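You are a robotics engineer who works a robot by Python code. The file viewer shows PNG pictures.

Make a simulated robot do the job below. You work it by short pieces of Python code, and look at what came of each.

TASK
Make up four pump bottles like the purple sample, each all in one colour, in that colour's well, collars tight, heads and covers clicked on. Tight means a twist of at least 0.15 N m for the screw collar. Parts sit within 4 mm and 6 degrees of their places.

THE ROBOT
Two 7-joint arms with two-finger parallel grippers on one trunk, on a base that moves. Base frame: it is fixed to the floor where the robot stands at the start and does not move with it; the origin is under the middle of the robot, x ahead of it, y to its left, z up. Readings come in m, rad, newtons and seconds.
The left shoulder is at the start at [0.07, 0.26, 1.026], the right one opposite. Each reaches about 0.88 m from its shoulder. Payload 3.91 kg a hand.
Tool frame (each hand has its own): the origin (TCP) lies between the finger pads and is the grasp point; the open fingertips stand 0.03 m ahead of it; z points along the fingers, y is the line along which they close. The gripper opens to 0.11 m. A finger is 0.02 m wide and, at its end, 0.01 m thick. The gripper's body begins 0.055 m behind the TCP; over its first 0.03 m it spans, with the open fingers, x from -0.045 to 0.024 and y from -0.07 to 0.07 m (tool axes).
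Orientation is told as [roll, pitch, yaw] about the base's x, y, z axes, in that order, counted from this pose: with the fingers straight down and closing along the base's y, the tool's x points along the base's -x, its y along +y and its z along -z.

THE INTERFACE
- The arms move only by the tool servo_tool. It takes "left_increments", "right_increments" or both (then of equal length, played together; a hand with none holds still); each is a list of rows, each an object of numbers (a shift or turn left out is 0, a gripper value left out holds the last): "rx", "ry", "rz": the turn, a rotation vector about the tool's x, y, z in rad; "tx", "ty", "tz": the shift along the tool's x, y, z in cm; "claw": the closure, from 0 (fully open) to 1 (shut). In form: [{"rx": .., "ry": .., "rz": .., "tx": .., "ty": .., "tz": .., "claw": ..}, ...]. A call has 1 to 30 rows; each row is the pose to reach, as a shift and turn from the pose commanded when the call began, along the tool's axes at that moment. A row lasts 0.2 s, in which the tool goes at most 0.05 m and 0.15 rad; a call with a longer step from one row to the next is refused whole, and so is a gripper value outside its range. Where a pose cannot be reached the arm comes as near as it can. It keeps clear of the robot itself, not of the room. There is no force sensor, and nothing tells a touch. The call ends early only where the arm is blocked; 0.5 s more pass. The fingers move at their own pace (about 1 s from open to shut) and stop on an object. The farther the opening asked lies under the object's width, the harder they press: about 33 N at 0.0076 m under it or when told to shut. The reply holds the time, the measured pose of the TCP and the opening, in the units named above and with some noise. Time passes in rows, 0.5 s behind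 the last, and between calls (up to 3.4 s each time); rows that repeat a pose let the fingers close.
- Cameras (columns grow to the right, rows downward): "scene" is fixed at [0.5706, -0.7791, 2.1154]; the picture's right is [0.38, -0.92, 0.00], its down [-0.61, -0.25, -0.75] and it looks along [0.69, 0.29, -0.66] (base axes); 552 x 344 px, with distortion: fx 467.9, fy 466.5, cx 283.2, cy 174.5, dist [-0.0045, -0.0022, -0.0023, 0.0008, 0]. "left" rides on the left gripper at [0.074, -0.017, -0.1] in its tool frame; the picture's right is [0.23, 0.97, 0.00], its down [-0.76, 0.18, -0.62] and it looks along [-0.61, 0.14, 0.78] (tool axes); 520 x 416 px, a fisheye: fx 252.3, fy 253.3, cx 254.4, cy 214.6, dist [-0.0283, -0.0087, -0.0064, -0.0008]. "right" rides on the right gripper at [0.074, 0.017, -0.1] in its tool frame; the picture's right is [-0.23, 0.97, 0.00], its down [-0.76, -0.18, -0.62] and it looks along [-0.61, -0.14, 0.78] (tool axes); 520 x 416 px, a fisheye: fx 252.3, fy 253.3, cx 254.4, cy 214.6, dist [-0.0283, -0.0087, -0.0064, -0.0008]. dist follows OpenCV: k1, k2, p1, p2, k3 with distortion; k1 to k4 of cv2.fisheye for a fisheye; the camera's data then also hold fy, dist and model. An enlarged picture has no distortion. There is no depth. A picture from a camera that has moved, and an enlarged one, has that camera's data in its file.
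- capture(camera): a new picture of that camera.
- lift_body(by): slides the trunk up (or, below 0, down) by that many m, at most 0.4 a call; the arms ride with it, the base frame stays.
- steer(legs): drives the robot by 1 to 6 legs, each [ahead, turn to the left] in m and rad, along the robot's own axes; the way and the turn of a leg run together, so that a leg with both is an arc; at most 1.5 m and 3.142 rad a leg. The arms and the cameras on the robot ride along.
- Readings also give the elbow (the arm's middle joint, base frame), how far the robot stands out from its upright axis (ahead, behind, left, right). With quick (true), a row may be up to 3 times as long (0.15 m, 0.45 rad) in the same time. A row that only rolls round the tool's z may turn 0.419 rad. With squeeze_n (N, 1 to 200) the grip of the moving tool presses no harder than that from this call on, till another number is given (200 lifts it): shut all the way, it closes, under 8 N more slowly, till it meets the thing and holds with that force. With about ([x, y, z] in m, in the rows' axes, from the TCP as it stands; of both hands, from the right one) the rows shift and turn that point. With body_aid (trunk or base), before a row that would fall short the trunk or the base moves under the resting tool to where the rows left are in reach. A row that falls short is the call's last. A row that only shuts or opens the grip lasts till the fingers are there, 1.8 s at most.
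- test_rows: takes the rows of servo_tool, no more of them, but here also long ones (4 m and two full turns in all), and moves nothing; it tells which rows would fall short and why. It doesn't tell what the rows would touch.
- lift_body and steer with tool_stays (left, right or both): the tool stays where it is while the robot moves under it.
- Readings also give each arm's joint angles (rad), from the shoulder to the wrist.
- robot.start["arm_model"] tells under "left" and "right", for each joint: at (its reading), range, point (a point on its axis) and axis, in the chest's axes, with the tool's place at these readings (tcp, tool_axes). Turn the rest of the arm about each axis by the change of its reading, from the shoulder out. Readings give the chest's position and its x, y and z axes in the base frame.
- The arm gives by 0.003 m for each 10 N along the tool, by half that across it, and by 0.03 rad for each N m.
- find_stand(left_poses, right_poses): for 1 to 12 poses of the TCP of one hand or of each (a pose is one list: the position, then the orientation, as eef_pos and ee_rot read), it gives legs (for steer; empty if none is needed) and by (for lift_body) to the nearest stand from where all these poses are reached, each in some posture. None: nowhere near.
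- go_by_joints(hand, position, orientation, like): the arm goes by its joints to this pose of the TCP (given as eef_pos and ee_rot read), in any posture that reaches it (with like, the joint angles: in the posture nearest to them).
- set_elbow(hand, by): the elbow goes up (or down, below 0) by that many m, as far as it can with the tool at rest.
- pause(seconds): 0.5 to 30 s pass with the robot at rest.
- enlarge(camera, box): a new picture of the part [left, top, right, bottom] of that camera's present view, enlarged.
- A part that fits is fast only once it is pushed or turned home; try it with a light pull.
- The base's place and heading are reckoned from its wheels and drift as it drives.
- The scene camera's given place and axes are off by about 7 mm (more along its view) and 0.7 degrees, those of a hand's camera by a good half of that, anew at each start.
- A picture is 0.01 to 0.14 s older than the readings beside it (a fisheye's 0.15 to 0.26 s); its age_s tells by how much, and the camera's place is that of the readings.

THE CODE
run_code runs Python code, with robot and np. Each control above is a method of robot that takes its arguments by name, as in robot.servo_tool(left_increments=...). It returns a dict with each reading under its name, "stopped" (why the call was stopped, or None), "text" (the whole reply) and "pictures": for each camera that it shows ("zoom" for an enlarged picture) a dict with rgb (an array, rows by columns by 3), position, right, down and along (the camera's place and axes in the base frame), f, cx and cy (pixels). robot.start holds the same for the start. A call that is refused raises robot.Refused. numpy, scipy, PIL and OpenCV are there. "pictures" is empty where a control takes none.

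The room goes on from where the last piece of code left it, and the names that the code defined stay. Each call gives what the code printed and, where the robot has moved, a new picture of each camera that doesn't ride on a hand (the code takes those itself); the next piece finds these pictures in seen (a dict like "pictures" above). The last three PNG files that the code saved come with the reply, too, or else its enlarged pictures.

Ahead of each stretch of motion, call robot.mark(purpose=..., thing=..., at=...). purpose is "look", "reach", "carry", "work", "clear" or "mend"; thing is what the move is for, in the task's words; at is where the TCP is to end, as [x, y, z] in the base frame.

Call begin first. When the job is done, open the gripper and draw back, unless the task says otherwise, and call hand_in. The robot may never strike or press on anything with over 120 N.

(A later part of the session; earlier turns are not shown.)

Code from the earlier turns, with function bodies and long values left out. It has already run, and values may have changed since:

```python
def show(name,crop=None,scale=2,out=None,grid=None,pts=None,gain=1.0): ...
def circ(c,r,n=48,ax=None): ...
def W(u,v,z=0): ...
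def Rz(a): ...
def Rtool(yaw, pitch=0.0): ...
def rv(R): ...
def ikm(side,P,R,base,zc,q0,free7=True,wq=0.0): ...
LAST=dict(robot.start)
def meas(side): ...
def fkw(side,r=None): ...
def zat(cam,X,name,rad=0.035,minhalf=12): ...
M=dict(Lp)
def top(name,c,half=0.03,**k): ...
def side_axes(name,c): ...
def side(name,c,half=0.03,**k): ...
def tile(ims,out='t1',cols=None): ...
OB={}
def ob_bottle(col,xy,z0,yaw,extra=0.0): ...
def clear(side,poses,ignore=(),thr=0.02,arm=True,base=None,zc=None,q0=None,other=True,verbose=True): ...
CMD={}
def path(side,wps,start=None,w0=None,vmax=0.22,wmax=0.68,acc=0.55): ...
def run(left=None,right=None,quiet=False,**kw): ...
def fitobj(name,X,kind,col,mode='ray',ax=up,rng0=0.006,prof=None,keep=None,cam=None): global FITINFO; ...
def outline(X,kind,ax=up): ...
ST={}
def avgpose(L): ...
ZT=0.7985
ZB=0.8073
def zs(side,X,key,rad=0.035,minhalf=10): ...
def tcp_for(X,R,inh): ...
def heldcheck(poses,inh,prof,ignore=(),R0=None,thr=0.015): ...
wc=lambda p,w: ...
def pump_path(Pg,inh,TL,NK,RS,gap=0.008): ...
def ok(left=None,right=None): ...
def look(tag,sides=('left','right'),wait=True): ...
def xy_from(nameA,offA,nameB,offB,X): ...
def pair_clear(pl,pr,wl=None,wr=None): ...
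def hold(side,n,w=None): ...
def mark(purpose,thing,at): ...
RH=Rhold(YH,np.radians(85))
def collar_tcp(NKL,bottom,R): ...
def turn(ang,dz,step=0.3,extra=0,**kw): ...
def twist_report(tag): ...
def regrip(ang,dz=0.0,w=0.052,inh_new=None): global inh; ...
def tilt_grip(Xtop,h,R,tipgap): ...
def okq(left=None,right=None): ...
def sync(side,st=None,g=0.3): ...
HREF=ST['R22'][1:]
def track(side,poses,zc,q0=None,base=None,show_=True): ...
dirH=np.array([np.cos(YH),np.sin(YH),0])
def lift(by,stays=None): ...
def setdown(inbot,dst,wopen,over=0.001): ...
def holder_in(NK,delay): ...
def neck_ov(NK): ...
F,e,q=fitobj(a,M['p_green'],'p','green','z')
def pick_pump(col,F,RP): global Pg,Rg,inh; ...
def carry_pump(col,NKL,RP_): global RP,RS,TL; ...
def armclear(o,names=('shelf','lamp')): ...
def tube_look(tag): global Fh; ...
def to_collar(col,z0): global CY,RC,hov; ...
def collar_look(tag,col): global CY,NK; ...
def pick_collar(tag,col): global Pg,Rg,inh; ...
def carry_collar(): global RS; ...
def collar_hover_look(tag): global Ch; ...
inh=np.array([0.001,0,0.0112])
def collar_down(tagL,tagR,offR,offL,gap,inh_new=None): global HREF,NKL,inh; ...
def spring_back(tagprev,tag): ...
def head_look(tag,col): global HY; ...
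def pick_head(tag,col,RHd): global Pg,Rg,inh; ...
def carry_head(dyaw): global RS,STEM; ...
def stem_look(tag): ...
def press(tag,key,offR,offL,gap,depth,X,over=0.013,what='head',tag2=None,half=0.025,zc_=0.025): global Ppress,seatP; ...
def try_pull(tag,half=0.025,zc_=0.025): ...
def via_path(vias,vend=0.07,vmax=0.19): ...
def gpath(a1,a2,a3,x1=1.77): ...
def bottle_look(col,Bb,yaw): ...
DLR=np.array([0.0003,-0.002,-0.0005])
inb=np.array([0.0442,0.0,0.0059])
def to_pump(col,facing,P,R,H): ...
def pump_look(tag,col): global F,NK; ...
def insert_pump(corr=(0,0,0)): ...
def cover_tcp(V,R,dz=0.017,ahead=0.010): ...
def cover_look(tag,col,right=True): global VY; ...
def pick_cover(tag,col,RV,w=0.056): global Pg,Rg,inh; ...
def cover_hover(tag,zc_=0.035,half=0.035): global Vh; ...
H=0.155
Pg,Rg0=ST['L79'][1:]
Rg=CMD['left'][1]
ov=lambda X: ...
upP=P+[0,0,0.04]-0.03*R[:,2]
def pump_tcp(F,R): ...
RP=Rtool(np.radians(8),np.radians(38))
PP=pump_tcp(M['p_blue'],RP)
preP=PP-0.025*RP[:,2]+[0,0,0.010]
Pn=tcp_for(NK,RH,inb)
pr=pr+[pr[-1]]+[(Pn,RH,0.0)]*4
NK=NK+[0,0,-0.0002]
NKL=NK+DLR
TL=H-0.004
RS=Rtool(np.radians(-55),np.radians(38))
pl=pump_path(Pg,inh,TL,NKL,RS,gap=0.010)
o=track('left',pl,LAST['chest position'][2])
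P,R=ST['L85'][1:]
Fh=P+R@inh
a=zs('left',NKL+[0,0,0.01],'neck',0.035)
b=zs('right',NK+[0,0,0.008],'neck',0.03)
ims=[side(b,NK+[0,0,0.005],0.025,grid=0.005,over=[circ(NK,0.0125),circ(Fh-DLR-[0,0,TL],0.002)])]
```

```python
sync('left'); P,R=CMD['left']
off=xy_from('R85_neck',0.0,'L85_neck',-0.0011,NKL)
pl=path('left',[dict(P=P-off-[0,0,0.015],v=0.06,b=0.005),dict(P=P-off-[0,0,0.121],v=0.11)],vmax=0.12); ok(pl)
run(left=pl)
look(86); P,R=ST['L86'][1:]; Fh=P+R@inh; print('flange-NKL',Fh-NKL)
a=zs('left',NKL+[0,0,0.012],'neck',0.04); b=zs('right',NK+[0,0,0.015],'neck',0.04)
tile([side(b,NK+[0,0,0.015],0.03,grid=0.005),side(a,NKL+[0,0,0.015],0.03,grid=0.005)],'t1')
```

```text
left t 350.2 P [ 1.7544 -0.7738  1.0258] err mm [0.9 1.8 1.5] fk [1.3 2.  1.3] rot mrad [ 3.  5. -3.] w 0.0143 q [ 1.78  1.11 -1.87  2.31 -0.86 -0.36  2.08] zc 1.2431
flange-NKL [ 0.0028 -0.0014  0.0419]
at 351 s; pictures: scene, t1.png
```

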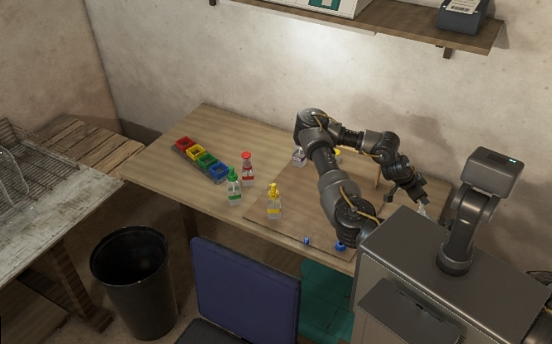

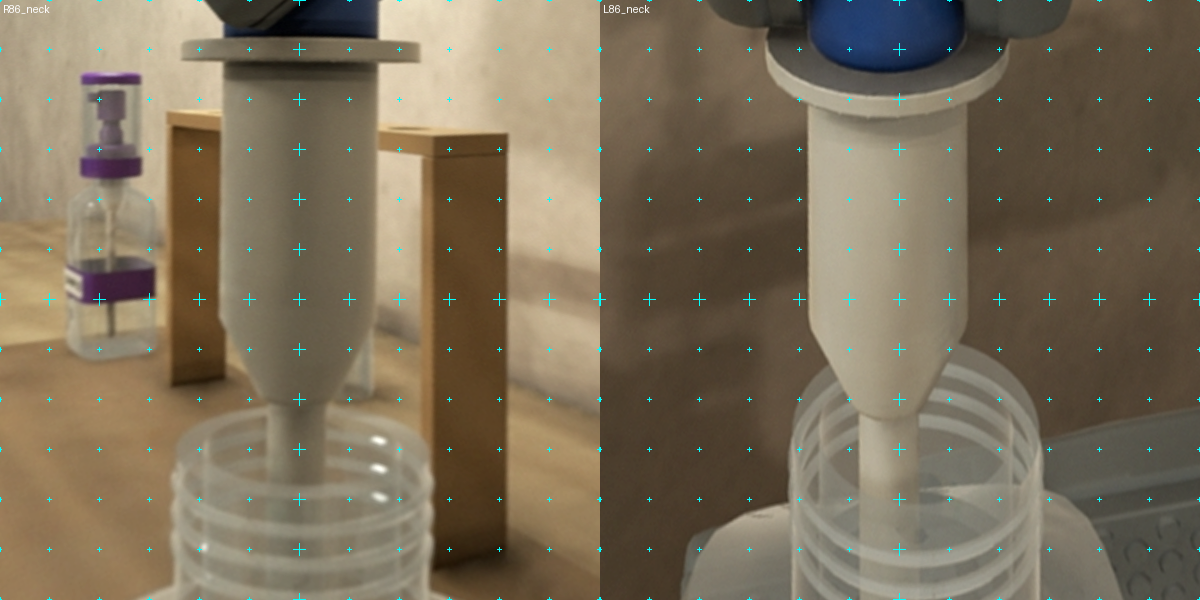

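```python
off=xy_from('R86_neck',-0.0004,'L86_neck',-0.0028,NKL); print(off)
P0=ST['L86'][1].copy(); goal=P0-off-[0,0,0.0382]
P,R=CMD['left']
pl=path('left',[dict(P=P-off-[0,0,0.006],v=0.03,b=0.003),dict(P=P-off-[0,0,0.037],v=0.04)]); ok(pl)
run(left=pl)
P2,R2=avgpose([meas('left'),fkw('left')]); e=P2-goal; print('err',1000*e)
assert e[2]<0.005 and np.linalg.norm(e[:2])<0.003
P,R=CMD['left']; Pn=P-np.r_[0.5*e[:2],e[2]]
run(left=[(Pn,R,0.0),(Pn,R,0.0),(Pn,R,0.034)],quiet=True)
ob_bottle('blue',NK[:2],ZT,np.radians(47),0.036)
P,R=CMD['left']; RC=Rtool(np.radians(-27)); CY=M['c_blue'].copy(); CY[2]=ZB+0.0218; hov=CY+[0,0,-0.0218+0.032+0.045]
upP=P+[0,0,0.03]-0.02*R[:,2]
for fc in (-27,-60,-100):
    RC=Rtool(np.radians(fc)); print(fc)
    pl=path('left',[dict(P=upP,b=0.02,v=0.12),dict(P=upP+0.45*(hov-upP)*[1,1,0]+[0,0,-0.02],R=Rtool(np.radians((fc-55)/2),np.radians(16)),b=0.06),dict(P=hov+[0,0,0.04],R=RC,w=0.06,b=0.04),dict(P=hov,v=0.12)],w0=0.034)
    clear('left',pl+[(hov-[0,0,0.045],RC,0.054)],thr=0.03); o=track('left',pl,LAST['chest position'][2]); print(okq(pl))
```

```text
[0.0015 0.0026 0.    ]
left t 352.1 P [ 1.7537 -0.7774  0.9898] err mm [1.7 0.8 2.5] fk [1.6 1.3 2.5] rot mrad [ 4.  4. -2.] w 0.0143 q [ 1.67  1.1  -1.88  2.28 -0.78 -0.44  2.  ] zc 1.2431
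err [ 0.2089 -0.8908  1.9451]
-27
left n 12 margin (np.float64(0.03), 6) j7 [2.02 2.02 2.52 2.3 ] near: {'finger-n_blue': (-0.007, 0), 'finger-board': (0.002, 11), 'finger-c_blue': (0.006, 11), 'finger-table': (0.011, 11)}
zc 1.2431 min margin 0.03 at 6 [ 2.07  1.23 -2.25  2.48 -1.22 -0.18  2.52] end [ 1.68  1.38 -2.16  2.35 -1.2  -0.31  2.39] j7 range [2.02 2.52]
OK
-60
left n 12 margin (np.float64(0.06), 6) j7 [2.01 1.72 2.13 1.72] near: {'finger-n_blue': (-0.007, 0), 'finger-board': (0.002, 11), 'finger-c_blue': (0.006, 11), 'finger-table': (0.011, 11)}
zc 1.2431 min margin 0.06 at 6 [ 2.05  1.29 -2.22  2.45 -1.22 -0.13  2.04] end [ 1.68  1.38 -2.15  2.35 -1.2  -0.31  1.82] j7 range [1.82 2.15]
OK
-100
left n 13 margin (np.float64(0.09), 8) j7 [2.01 1.02 2.03 1.02] near: {'finger-n_blue': (-0.007, 0), 'finger-board': (0.002, 12), 'finger-c_blue': (0.006, 12), 'finger-table': (0.011, 12)}
zc 1.2431 min margin 0.09 at 8 [ 2.    1.35 -2.23  2.42 -1.26 -0.11  1.34] end [ 1.68  1.38 -2.16  2.35 -1.2  -0.31  1.12] j7 range [1.12 2.07]
OK
at 353 s; pictures: scene
```

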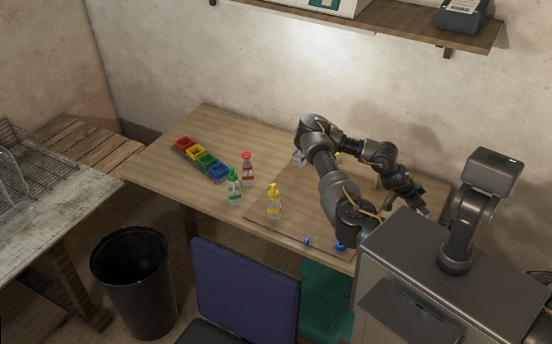

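```python
RC=Rtool(np.radians(-40)); RS0=Rtool(np.radians(-27))
seq=[('col hover',hov+[0,0,0.04],RC),('col grip',hov-[0,0,0.045],RC),('carry',np.array([1.72,-0.66,1.04]),RC),('over neck',NKL+[0,0,0.095],RS0),('screw',NKL+[0,0,0.021],RS0),
     ('head -169',M['h_blue']+[0,0,0.05],Rtool(np.radians(-169),np.radians(10))),('head 11',M['h_blue']+[0,0,0.05],Rtool(np.radians(11),np.radians(10))),('stem',NKL+[0,0,0.09],Rtool(np.radians(-60),np.radians(10))),
     ('mid',W(0.25,0.3,1.06),Rtool(np.radians(-30),np.radians(10))),('relay',W(0.25,0.56,1.02),Rtool(np.radians(10),np.radians(10)))]
for zc in (1.243,1.30,1.34):
    s=''
    for n,P_,R_ in seq:
        q,m,pts=ikm('left',P_,R_,LAST['robot x, y, heading'],zc,np.array([1.8,1.0,-2.0,2.1,-1.1,-0.1,2.2]),wq=0.05); s+='%s %.2f (j7 %.2f) | '%(n,m,q[6])
    q,m,pts=ikm('right',*CMD['right'],LAST['robot x, y, heading'],zc,np.array(LAST['right_joint angles']),wq=0.05)
    print(zc,s,'right %.2f'%m)
```

```text
1.243 col hover 0.08 (j7 2.24) | col grip 0.26 (j7 2.07) | carry 0.24 (j7 2.43) | over neck 0.34 (j7 2.76) | screw 0.37 (j7 2.74) | head -169 0.41 (j7 -0.57) | head 11 0.22 (j7 2.48) | stem 0.40 (j7 2.20) | mid 0.10 (j7 2.02) | relay -0.00 (j7 1.76) |  right 0.33
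1.3 col hover 0.20 (j7 2.13) | col grip 0.40 (j7 1.94) | carry 0.27 (j7 2.41) | over neck 0.36 (j7 2.75) | screw 0.39 (j7 2.70) | head -169 0.47 (j7 -0.67) | head 11 0.34 (j7 2.38) | stem 0.42 (j7 2.16) | mid 0.19 (j7 2.00) | relay 0.17 (j7 1.79) |  right 0.28
1.34 col hover 0.29 (j7 2.05) | col grip 0.51 (j7 1.86) | carry 0.30 (j7 2.38) | over neck 0.37 (j7 2.73) | screw 0.40 (j7 2.65) | head -169 0.59 (j7 -0.71) | head 11 -0.06 (j7 2.08) | stem 0.44 (j7 2.12) | mid 0.26 (j7 1.98) | relay 0.31 (j7 1.83) |  right 0.22
at 353 s; pictures: none, as the robot has not moved
```

```python
mark('reach','the blue collar',hov-[0,0,0.045])
PR0=meas('right')[0]
lift(0.07,'right'); print('holder moved',1000*(meas('right')[0]-PR0))
P,R=CMD['left']
pl=path('left',[dict(P=P+0.5*(hov-P)*[1,1,0]+[0.01,0,-0.06],R=Rtool(np.radians(-48),np.radians(16)),b=0.09),dict(P=hov+[0,0,0.035],R=RC,w=0.06,b=0.04),dict(P=hov,v=0.12)],w0=0.034)
clear('left',pl+[(hov-[0,0,0.045],RC,0.054)],thr=0.03); o=track('left',pl,LAST['chest position'][2]); ok(pl)
run(left=pl)
collar_look(87,'blue')
```

```text
lift 354.8 0.0701 zc 1.3132 [ 1.7543 -0.7769  1.0565] [ 1.7557 -0.7892  0.9096]
holder moved [1.2 1.  0.5]
left n 11 margin (np.float64(0.18), 4) j7 [2.   1.91 2.15 1.91] near: {'finger-board': (0.002, 10), 'finger-c_blue': (0.006, 10), 'finger-table': (0.011, 10), 'finger-n_blue': (0.028, 1)}
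zc 1.3132 min margin 0.18 at 4 [ 1.68  1.22 -2.05  2.33 -1.06 -0.36  2.15] end [ 1.3   1.32 -2.    2.19 -1.01 -0.44  2.02] j7 range [2.01 2.15]
left t 357.6 P [ 1.6252 -0.5421  0.8872] err mm [-0.1  3.5  2.9] fk [0.4 2.5 3.9] rot mrad [ 2.  1. -1.] w 0.0603 q [ 1.42  1.33 -2.13  2.21 -0.99 -0.43  2.02] zc 1.311
[ 1.6252 -0.548   0.8291] [-0.0001 -0.0025  0.    ] 0.18 1.0 0.9923076877971525
at 358 s; pictures: scene, t1.png
```

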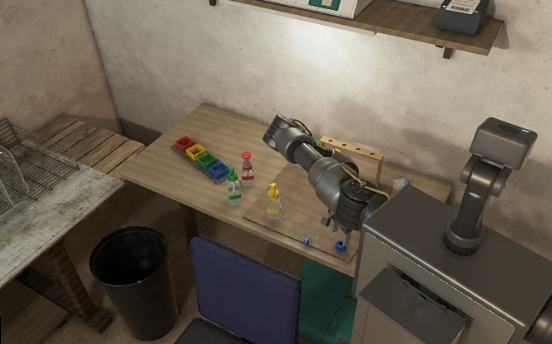

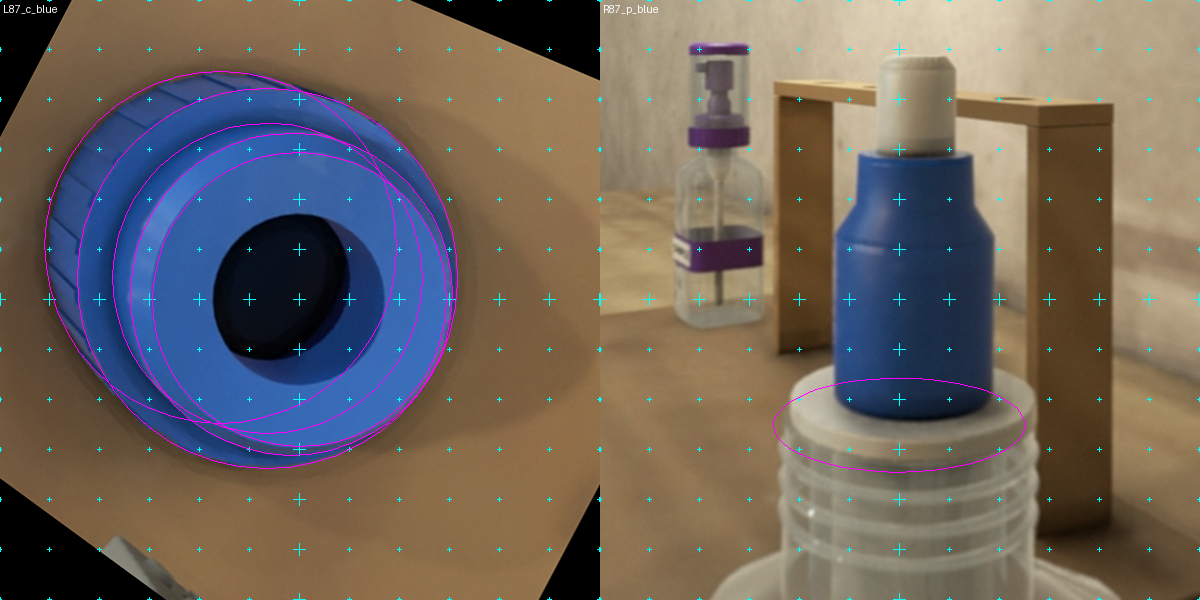

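```python
NK=ST['R87'][1]+ST['R87'][2]@inb+[0,0,-0.0002]; NKL=NK+np.array([-0.001,-0.003,0]); DLR=NKL-NK; print(NK)
pick_collar(88,'blue')
assert 0.036<LAST['left_width']<0.042, LAST['left_width']
sync('left'); RS=Rtool(np.radians(-27)); hv=collar_tcp(NKL,0.030,RS); v=hv-Pg; v[2]=0; L=np.linalg.norm(v); v/=L
pl=path('left',[dict(P=Pg+[0,0,0.035],v=0.12,b=0.02),dict(P=hv+[0.012,0,0.028]-0.075*v,R=Rtool(np.radians(-32)),b=0.05),dict(P=hv+[0,0,0.03],R=RS,b=0.02),dict(P=hv,v=0.06)],vmax=0.2)
clear('left',wc(pl,0.04)); heldcheck(pl,inh,[(-0.0218,0.02),(0,0.016)],R0=RC,ignore=('table','board')); track('left',pl,LAST['chest position'][2]); ok(pl)
print(pair_clear(wc(pl,0.04),hold('right',len(pl))))
mark('carry','the blue collar',collar_tcp(NKL,-0.008,RS))
run(left=pl)
look(89); P,R=ST['L89'][1:]; Ch=P+R@inh; print('collar bottom-NKL',Ch-NKL-[0,0,0.0218])
a=zs('left',NKL,'neck',0.04); b=zs('right',NK+[0,0,0.02],'neck',0.04); c=zs('left',Ch,'col',0.035)
Xc,e,q=fitobj(c,Ch,'c','blue','z'); print(Xc-Ch,e,q,FITINFO['scale'],(Xc-NKL)@side_axes(a,NKL)[0])
tile([side(b,NK+[0,0,0.02],0.03,grid=0.005),side(a,NKL+[0,0,-0.004],0.03,grid=0.005,over=[circ(NKL-[0,0,z],0.013) for z in (0.002,0.0085)]),side(c,NKL+[0,0,0.036],0.03,grid=0.005,over=[circ(Xc,0.0085)])],'t1')
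```

```text
[ 1.7624 -0.7828  0.9534]
left t 360.2 P [ 1.6223 -0.5512  0.84  ] err mm [-2.4 -3.5 -1.4] fk [-1.2 -3.4 -1.6] rot mrad [ 5. -2. -5.] w 0.0397 q [ 1.27  1.24 -2.14  2.1  -0.83 -0.49  1.96] zc 1.311
inh [ 0.0004 -0.0002  0.01  ] 0.16 0.96 0.9857492976056622
left n 12 margin (np.float64(0.29), 2) j7 [1.98 1.98 2.73 2.72] near: {'finger-n_blue': (-0.002, 11), 'finger-board': (0.016, 0)}
held near: {'n_blue': (-0.002, 11)}
zc 1.311 min margin 0.28 at 3 [ 1.59  1.13 -2.12  2.23 -1.13 -0.31  2.34] end [ 1.85  0.6  -2.17  1.88 -1.09  0.1   2.72] j7 range [1.98 2.73]
hands nearest (0.051, 10)
0.051
left t 363.1 P [ 1.763  -0.7852  1.0125] err mm [ 1.1  0.6 -2.7] fk [ 2.  -0.5 -0.9] rot mrad [ 2. -5.  2.] w 0.0397 q [ 1.77  0.63 -2.03  1.86 -1.2   0.05  2.7 ] zc 1.3135
collar bottom-NKL [ 0.002  -0.0002  0.0283]
[-0.0001  0.      0.    ] 0.19 0.93 0.9814398077702079 -0.00040662925571575796
at 364 s; pictures: scene, t1.png
```

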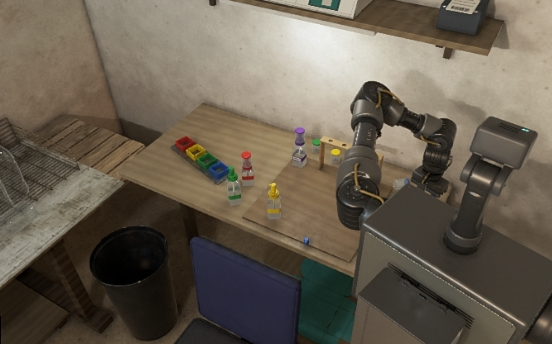

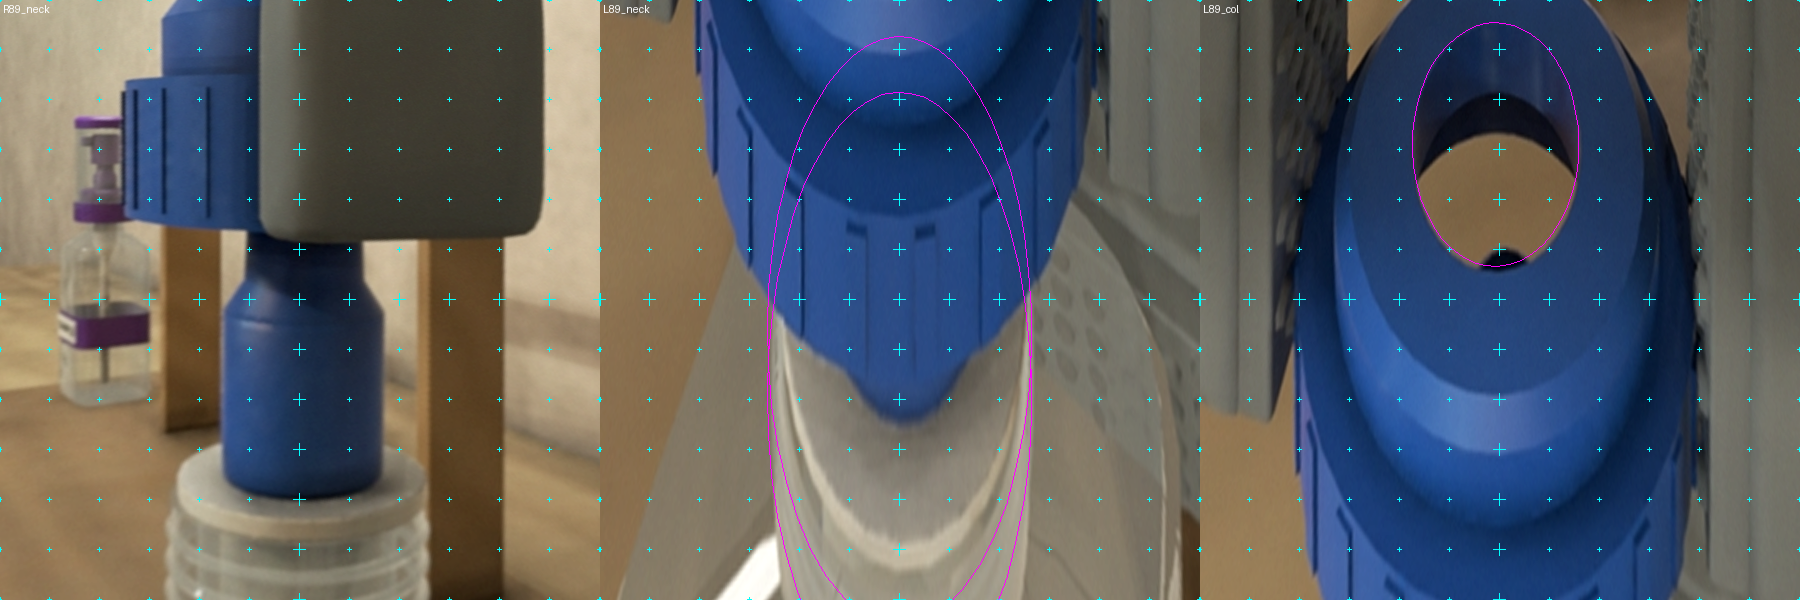

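```python
P,R=ST['L89'][1:]; ih=R.T@(Xc-P); print(ih); ih[1]=0
collar_down('L89','R89',0.0031,-0.0007,0.0286,ih)
twist_report(90)
b=zs('right',NK+[0,0,0.005],'neck',0.04); a=zs('left',NKL+[0,0,0.015],'neck',0.04)
tile([side(b,NK+[0,0,0.005],0.03,grid=0.005),top(a,NKL+[0,0,0.014],0.03,grid=0.005)],'t1')
```

```text
[ 0.0005 -0.0002  0.01  ]
off [ 0.0036 -0.0004  0.    ]
NKL change [-0.0016  0.0004 -0.0003] DLR [-0.0026 -0.0026 -0.0003]
left t 365.2 P [ 1.7585 -0.7856  0.979 ] err mm [-1.7  0.1  1.9] fk [-1.1  0.5  1.8] rot mrad [-0. -5. -1.] w 0.0395 q [ 1.7   0.63 -2.04  1.84 -1.16 -0.01  2.68] zc 1.3125
dev mm [-1.2  1.2  2.1] rot mrad [-1.  -4.6 -0. ] bottom [-1.2  1.1 -5.7] j7 2.683 w 0.0395
holder mm [-1.1  0.4 -1. ] mrad [-3.4 -1.1  0.5] w 0.0493
at 366 s; pictures: scene, t1.png
```

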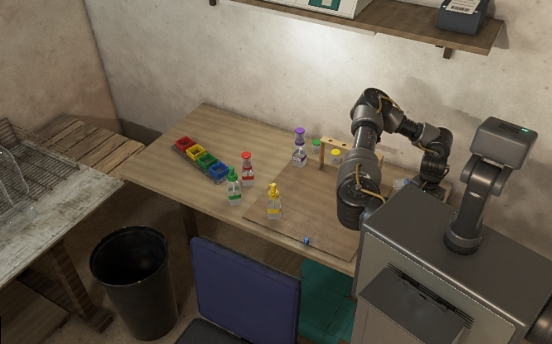

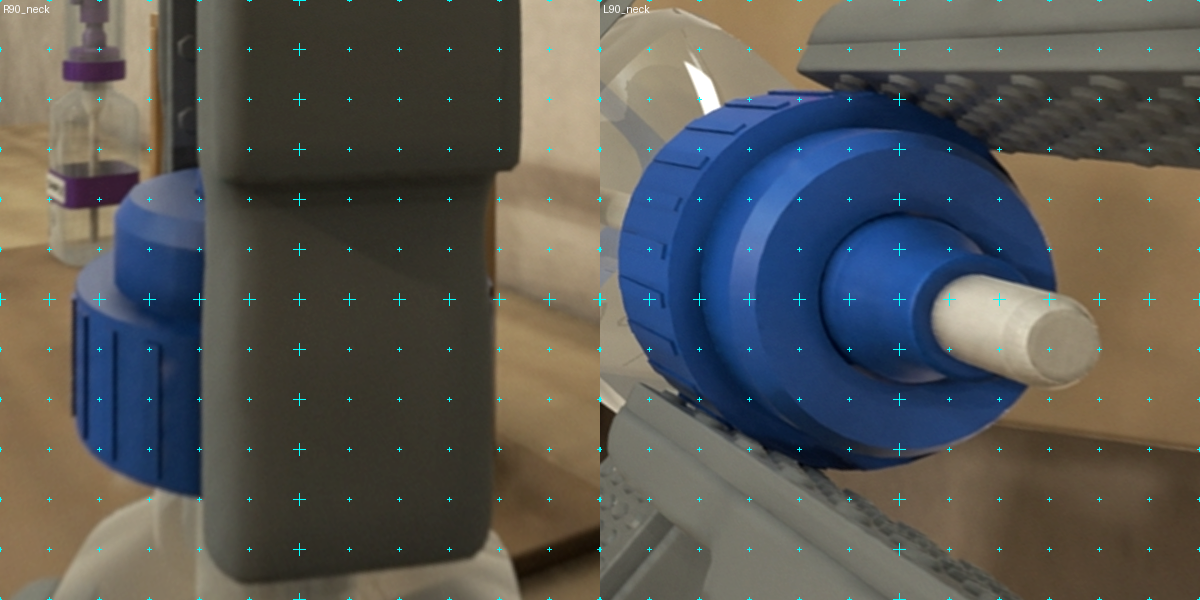

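```python
mark('work','screw the blue collar tight',CMD['left'][0])
turn(5.62,-0.0012,step=0.34,squeeze_n=14)
P,R=meas('left'); print('dev',np.round(1000*(P-CMD['left'][0]),1),'rot',np.round(1000*rv(R@CMD['left'][1].T),1),'bottom',np.round(1000*((P+R@inh-NKL)-[0,0,0.0218]),1),LAST['left_joint angles'][6],LAST['left_width'])
regrip(5.72,dz=0.002,inh_new=[0,0,0.0114])
twist_report(91)
b=zs('right',NK+[0,0,0.005],'neck',0.04); a=zs('left',NKL+[0,0,0.015],'neck',0.04)
tile([side(b,NK+[0,0,0.005],0.03,grid=0.005),top(a,NKL+[0,0,0.014],0.03,grid=0.005)],'t1')
```

```text
dev [-0.4 -0.2  0.3] rot [-2.7  3.1  1. ] bottom [-0.5 -0.2 -8.7] -2.902 0.0395
regrip w 0.0395 j7 2.754
dev mm [-0.3 -0.  -0.6] rot mrad [ 0.6 -0.5 -1.5] bottom [-0.3 -0.  -7.6] j7 2.754 w 0.039
holder mm [-0.5 -0.1 -0.6] mrad [-3.5  1.1 -1.4] w 0.0493
at 376 s; pictures: scene, t1.png
```

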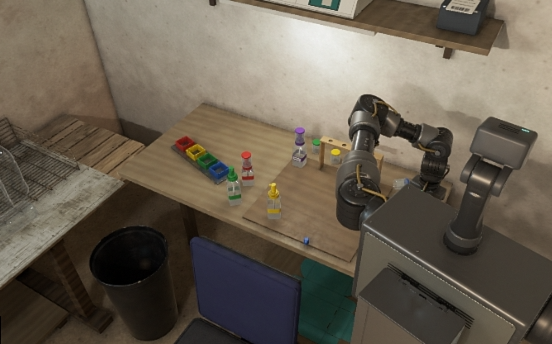

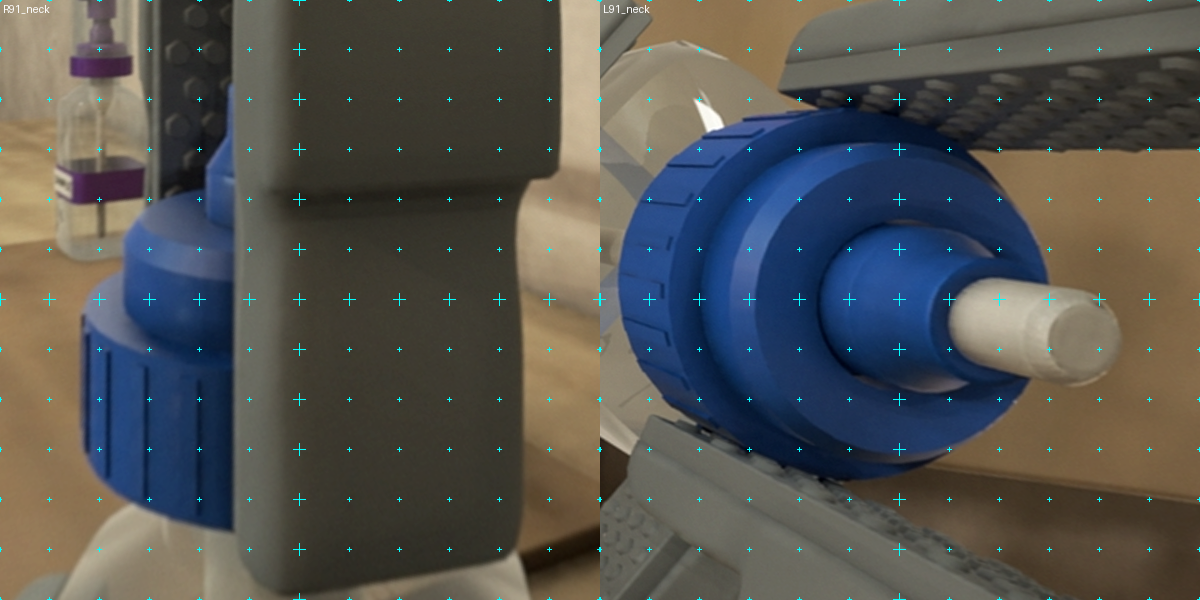

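```python
turn(5.72,-0.0038,step=0.34)
P,R=meas('left'); print('dev',np.round(1000*(P-CMD['left'][0]),1),'rot',np.round(1000*rv(R@CMD['left'][1].T),1),'bottom',np.round(1000*((P+R@inh-NKL)-[0,0,0.0218]),1),LAST['left_joint angles'][6],LAST['left_width'])
Pr,Rr=meas('right'); print('holder',np.round(1000*rv(Rr@HREF[1].T),1))
regrip(5.65,dz=0.0003)
turn(2.3,-0.001,squeeze_n=20)
Pr,Rr=meas('right'); print('holder at once',np.round(1000*rv(Rr@HREF[1].T),1))
twist_report(92)
b=zs('right',NK+[0,0,0.005],'neck',0.04)
tile([side('R67_neck',np.array([1.7576,-0.7804,0.8937])+[0,0,0.005],0.03,grid=0.005),side(b,NK+[0,0,0.005],0.03,grid=0.005)],'t1')
```

```text
dev [-2.4  0.  -0. ] rot [-3.9 -1.2 -3. ] bottom [ -2.4  -0.  -10.8] -2.904 0.039
holder [-5.4 -2.1 -3.2]
regrip w 0.0388 j7 2.684
holder at once [-1.4 -0.5 -8.3]
dev mm [1.8 1.1 0.2] rot mrad [-0.3  2.6 14.2] bottom [  1.7   1.1 -11.3] j7 0.438 w 0.0391
holder mm [-0.4  0.2 -1. ] mrad [ -3.    1.1 -10.3] w 0.0493
at 388 s; pictures: scene, t1.png
```

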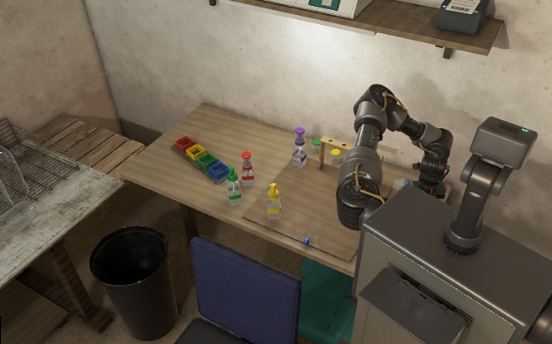

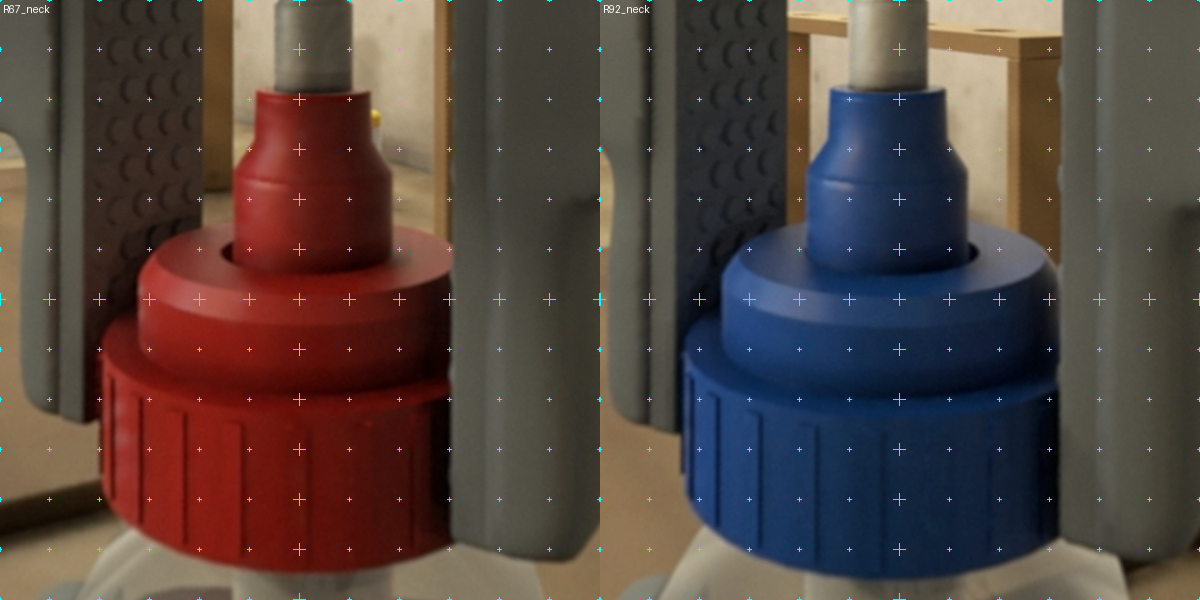

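```python
spring_back(92,93)
NK=ST['R93'][1]+ST['R93'][2]@inb+[0,0,0.0]; NKL=NK+DLR; print(NK)
ob_bottle('blue',NK[:2],ZT,np.radians(47),0.036)
HY=M['h_blue'].copy(); HY[2]=ZB+0.0197; RHd=Rtool(np.radians(-165),np.radians(10))
G=tilt_grip(HY,0.0197,RHd,0.003); pre=G+[0,0,0.035]-0.008*RHd[:,2]
P,R=CMD['left']; upP=P+[0,0,0.06]
v=pre-upP; v[2]=0; v/=np.linalg.norm(v)
pl=path('left',[dict(P=upP,b=0.025,v=0.14),dict(P=upP+0.5*(pre-upP)+[0.02,0,0.04],R=Rtool(np.radians(-162),np.radians(5)),b=0.1),dict(P=pre+[0,0,0.035]-0.03*v,R=RHd,w=0.036,b=0.03),dict(P=pre,v=0.1)],w0=0.05)
clear('left',pl+[(G,RHd,0.034)],thr=0.03); o=track('left',pl,LAST['chest position'][2])
PR,RR=CMD['right']; pr=[(PR,RR,0.0)]*2+[(PR,RR,0.075)]*6+path('right',[dict(P=PR-0.085*dirH,w=0.08,v=0.12)],w0=0.075)
print(len(pl),len(pr),pair_clear(pl,pr),okq(pl,pr))
```

```text
L rot change mrad [ -2.2  -0.9 -12.9]
R rot change mrad [-1.3 -0.1  8.9]
j7 0.438 0.428
[ 1.7618 -0.7833  0.9531]
left n 15 margin (np.float64(0.24), 8) j7 [ 0.43 -0.66  0.44 -0.66] near: {'finger-board': (0.003, 14), 'finger-n_blue': (0.004, 0), 'finger-h_blue': (0.005, 14), 'finger-table': (0.012, 14), 'finger-b_blue': (0.024, 0)}
zc 1.3117 min margin 0.24 at 8 [ 1.78  1.36 -2.18  2.14 -1.22 -0.05 -0.16] end [ 1.2   1.59 -1.91  1.96 -1.   -0.1  -0.62] j7 range [-0.62  0.46]
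hands nearest (0.035, 0)
14 13 0.035 OK
at 389 s; pictures: scene
```

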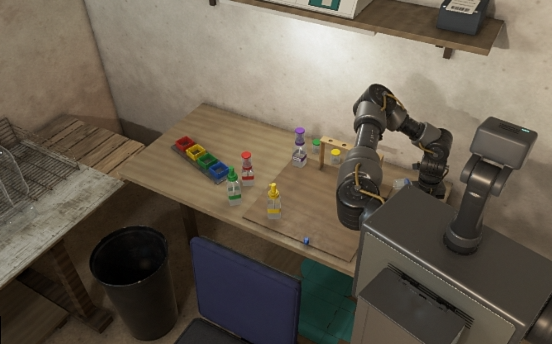

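```python
mark('reach','the blue head',G)
run(left=pl,right=pr)
head_look(94,'blue')
a='L94_h_blue'; tile([side(a,HY-[0,0,0.01],0.025,grid=0.005,over=outline(HY,'h'))],'t0')
zat('scene',HY,'S94',0.04); show('S94',scale=1.5,out='t2')
```

```text
left t 392.0 P [ 1.6014 -0.4231  0.886 ] err mm [-1.9  0.6  1.5] fk [-1.7  0.2  0.3] rot mrad [-4. -2.  4.] w 0.0361 q [ 1.66  1.61 -2.37  1.96 -1.01 -0.11 -0.63] zc 1.314
right t 392.0 P [ 1.6961 -0.8522  0.9099] err mm [ 1.6 -0.1 -0.6] fk [ 2.2 -0.7 -0.8] rot mrad [ -5.  -0. -10.] w 0.0803 q [ 0.94  0.03 -2.11  1.3   0.65 -0.11 -2.04] zc 1.314
[ 1.5988 -0.4257  0.827 ] [ 0.0006 -0.0006  0.    ] 0.11 0.9 0.9938459226575094
at 393 s; pictures: scene, t1.png, t0.png, t2.png
```

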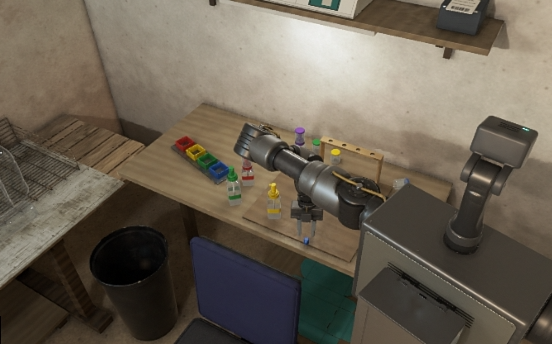

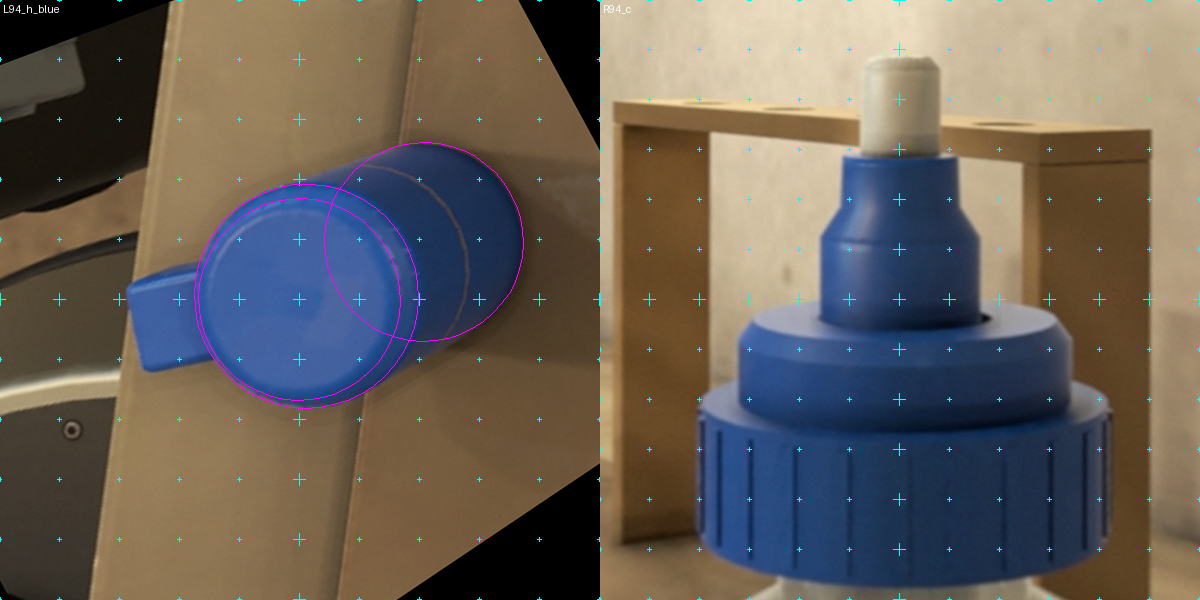

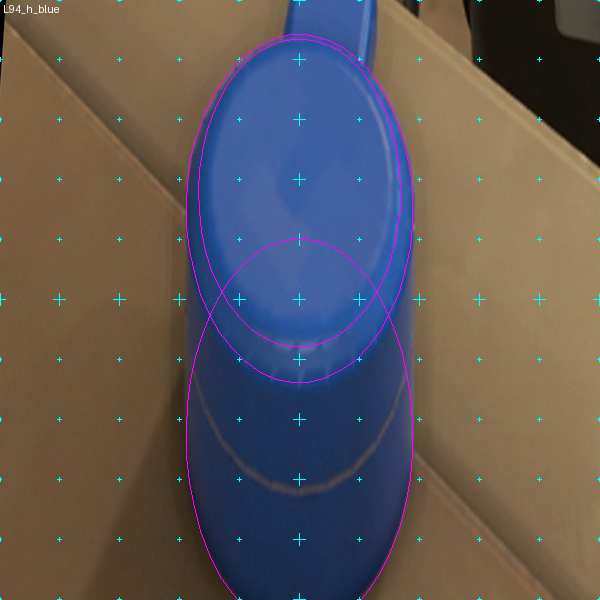

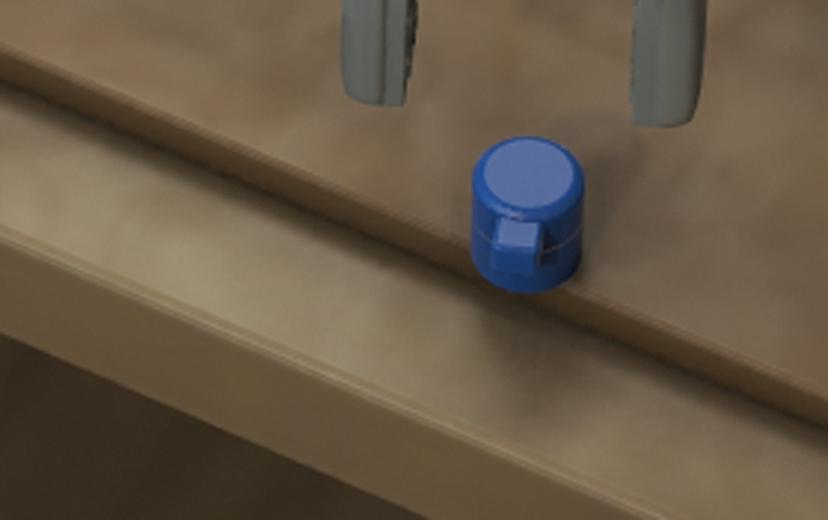

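```python
RHd=Rtool(np.radians(-167),np.radians(10))
pick_head(95,'blue',RHd)
NKL=NK+DLR
sync('left'); RS=Rz(np.radians(112))@CMD['left'][1]; STEM=NKL+[0,0,0.0365]; hv=tcp_for(STEM+[0,0,0.010+0.0197],RS,inh)
v=hv-Pg; v[2]=0; L=np.linalg.norm(v); v/=L
pl=path('left',[dict(P=Pg+[0,0,0.035],v=0.12,b=0.02),dict(P=hv+[0.015,0,0.012]-0.1*v,R=Rz(np.radians(95))@CMD['left'][1],b=0.06),dict(P=hv+[0,0,0.018],R=RS,b=0.014),dict(P=hv,v=0.05)],vmax=0.2)
clear('left',wc(pl,0.019)); heldcheck(pl,inh,[(-0.0197,0.01),(0,0.016)],R0=Rg,ignore=('table','board')); track('left',pl,LAST['chest position'][2]); ok(pl)
print(pair_clear(wc(pl,0.019),hold('right',len(pl))))
mark('carry','the blue head',pl[-1][0]-[0,0,0.02])
run(left=pl)
stem_look(96)
```

```text
left n 4 margin (9, 0) j7  near: {'finger-board': (0.003, 3), 'finger-h_blue': (0.004, 3), 'finger-table': (0.012, 3)}
left t 394.3 P [ 1.6049 -0.4251  0.8405] err mm [ 2.3 -0.3 -1.1] fk [ 1.6 -1.1 -1. ] rot mrad [ 1. -1. -3.] w 0.0181 q [ 1.44  1.49 -2.35  1.87 -0.8  -0.11 -0.66] zc 1.3122
inh [-0.0024 -0.0001  0.0146] 0.22 0.82 0.9757456738003956
left n 18 margin (np.float64(0.33), 6) j7 [-0.67 -0.67  2.25  2.24] near: {'finger-n_blue': (0.012, 17), 'finger-board': (0.015, 0)}
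held near: {'n_blue': (0.01, 17)}
zc 1.3122 min margin 0.32 at 6 [ 1.5   1.44 -1.92  2.12 -1.15 -0.06  0.37] end [ 1.87  0.73 -2.1   2.02 -1.04 -0.05  2.24] j7 range [-0.67  2.25]
hands nearest (0.1, 17)
0.1
left t 398.5 P [ 1.7606 -0.7821  1.0332] err mm [ 2.6  0.1 -0.1] fk [1.9 0.7 0.4] rot mrad [2. 5. 0.] w 0.0181 q [ 1.7   0.79 -1.85  2.01 -1.23 -0.09  2.2 ] zc 1.3153
[0.0025 0.0005 0.0103]
at 399 s; pictures: scene, t0.png, t1.png
```

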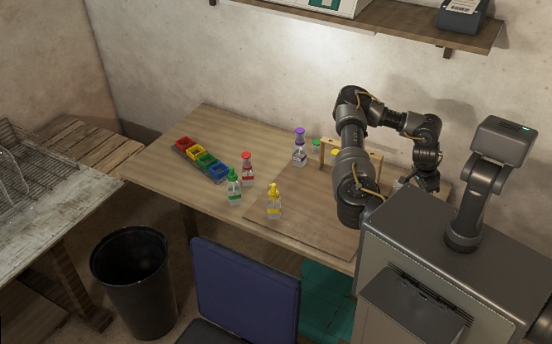

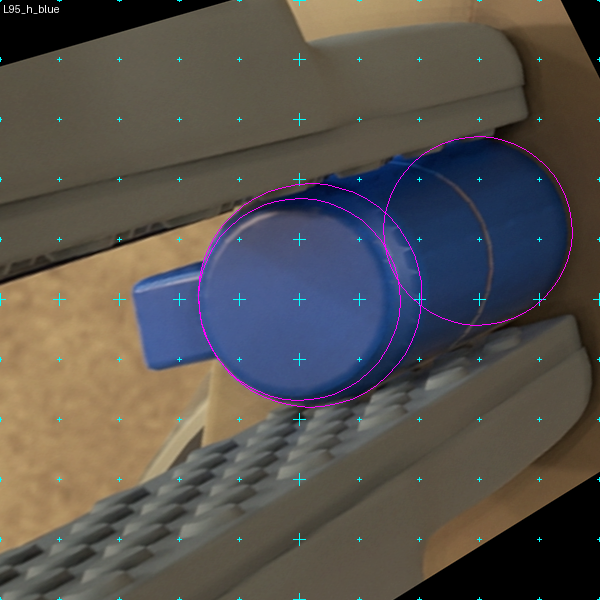

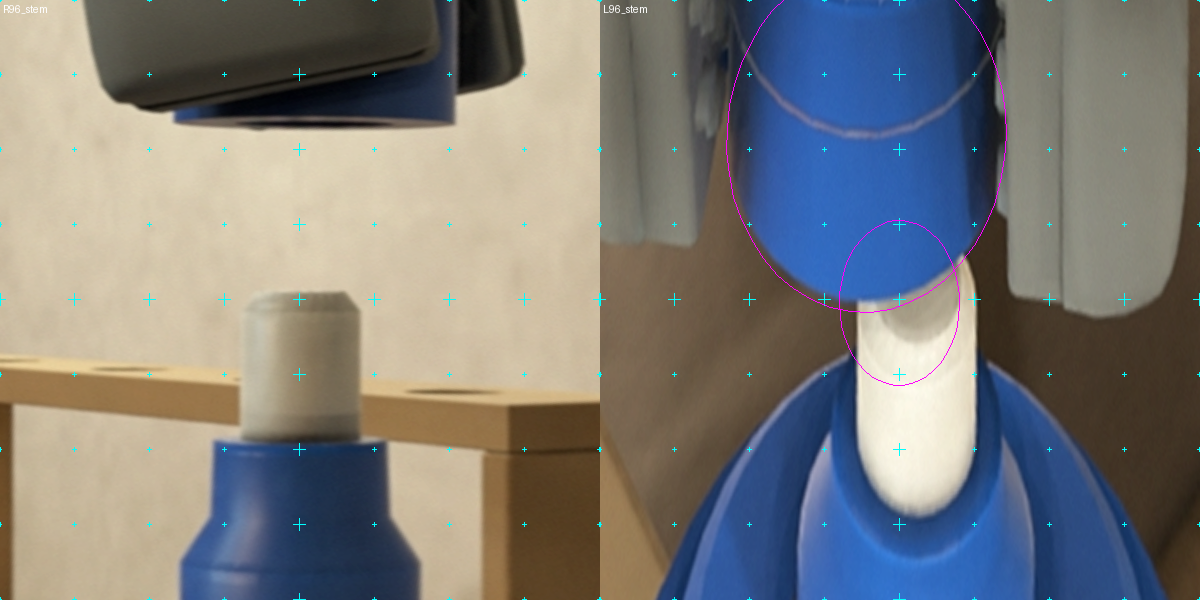

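```python
off=xy_from('R96_stem',0.0009,'L96_stem',-0.0034,STEM); print(off)
sync('left'); P,R=CMD['left']
run(left=path('left',[dict(P=P-off-[0,0,0.0065],v=0.03)]))
stem_look(97)
```

```text
[0.0028 0.0019 0.    ]
left t 399.7 P [ 1.7569 -0.7845  1.0259] err mm [-0.9 -0.9 -1.2] fk [-0.6 -1.3 -0.8] rot mrad [ 0.  4. -2.] w 0.0181 q [ 1.68  0.78 -1.85  2.01 -1.22 -0.11  2.21] zc 1.3153
[-0.0006 -0.0022  0.0032]
at 400 s; pictures: scene, t1.png
```

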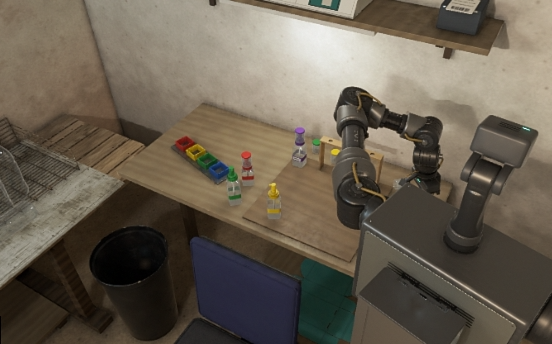

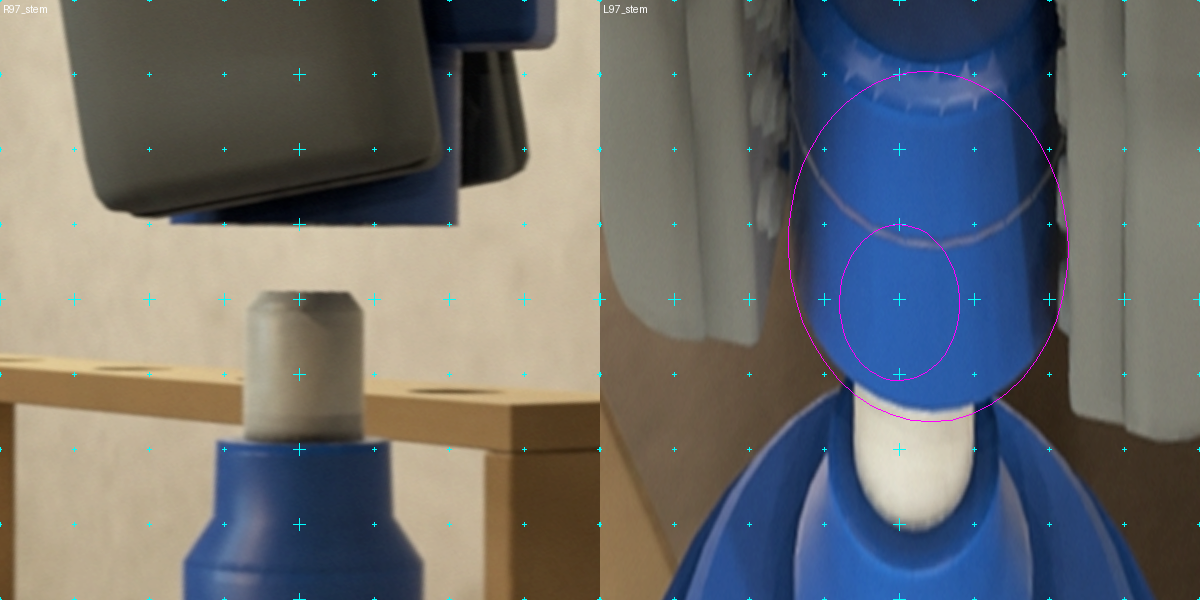

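```python
i1=press(97,'stem',0.00055,0.0008,0.0045,0.010,STEM,over=0.013,what='head')
i2=try_pull(98)
tile([i1,i2],'t1')
```

```text
off [-0.0001 -0.001   0.    ]
left t 402.0 P [ 1.7551 -0.7835  1.0119] err mm [-3.   0.5 12.9] fk [-2.4 -0.8 13. ] rot mrad [ -5. -14.  -0.] w 0.0181 q [ 1.64  0.78 -1.85  2.   -1.19 -0.16  2.19] zc 1.315
above seat [-2.3787 -0.6977 -0.1675]
left t 403.8 P [ 1.753 -0.784  1.019] err mm [-2.3  0.  -0.8] fk [-2.5 -0.5  0.6] rot mrad [ 4. -2. -1.] w 0.0181 q [ 1.66  0.78 -1.84  2.02 -1.22 -0.13  2.22] zc 1.316
up [-2.2671 -0.8418  8.2054]
at 404 s; pictures: scene, t1.png
```

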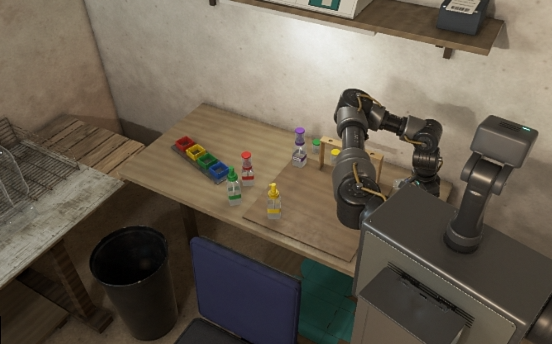

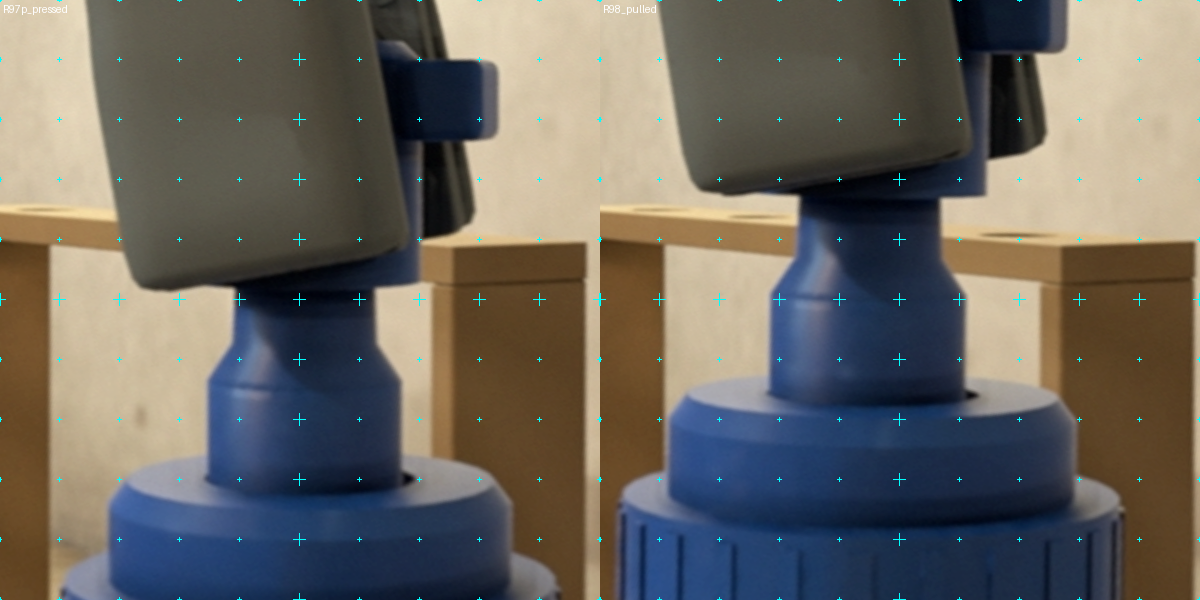

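```python
Pp,Rp=ST['L97p'][1:]; Bb=np.r_[NKL[:2]+[-0.0005,-0.001],ZT]; inbot=Rp.T@(Bb-Pp); print(inbot)
sync('left'); Pg,Rg=CMD['left']; OB.pop('b_blue',None); OB.pop('n_blue',None)
B0=Pg+Rg@inbot; print(B0)
dst=W(0.25,0.555,ZB); dy=55
pl=via_path([(B0+[0,0,0.035],0,0.03),(W(0.265,0.28,ZT+0.055),22,0.1),(dst+[0,0,0.04],dy,0.03),(dst+[0,0,0.009],dy,0)])
clear('left',wc(pl,0.019),thr=0.035); heldcheck(pl,inbot,[(0,0.035),(0.07,0.035),(0.13,0.035)],R0=Rg,ignore=('table',),thr=0.04); o=track('left',pl,LAST['chest position'][2]); armclear(o); print(len(pl),okq(pl))
```

```text
[0.0341 0.0002 0.2106]
[ 1.7545 -0.7871  0.8066]
left n 17 margin (np.float64(0.08), 12) j7 [2.26 1.62 2.26 1.62] near: {}
held near: {'otherhand': (0.036, 0), 'board': (0.009, 16)}
zc 1.3161 min margin 0.07 at 13 [ 2.16  1.53 -2.17  1.35 -1.39  0.01  1.68] end [ 1.95  1.52 -2.09  1.17 -1.27  0.07  1.62] j7 range [1.62 2.27]
{'shelf': np.float64(0.141), 'lamp': np.float64(0.133)}
17 OK
at 404 s; pictures: scene
```

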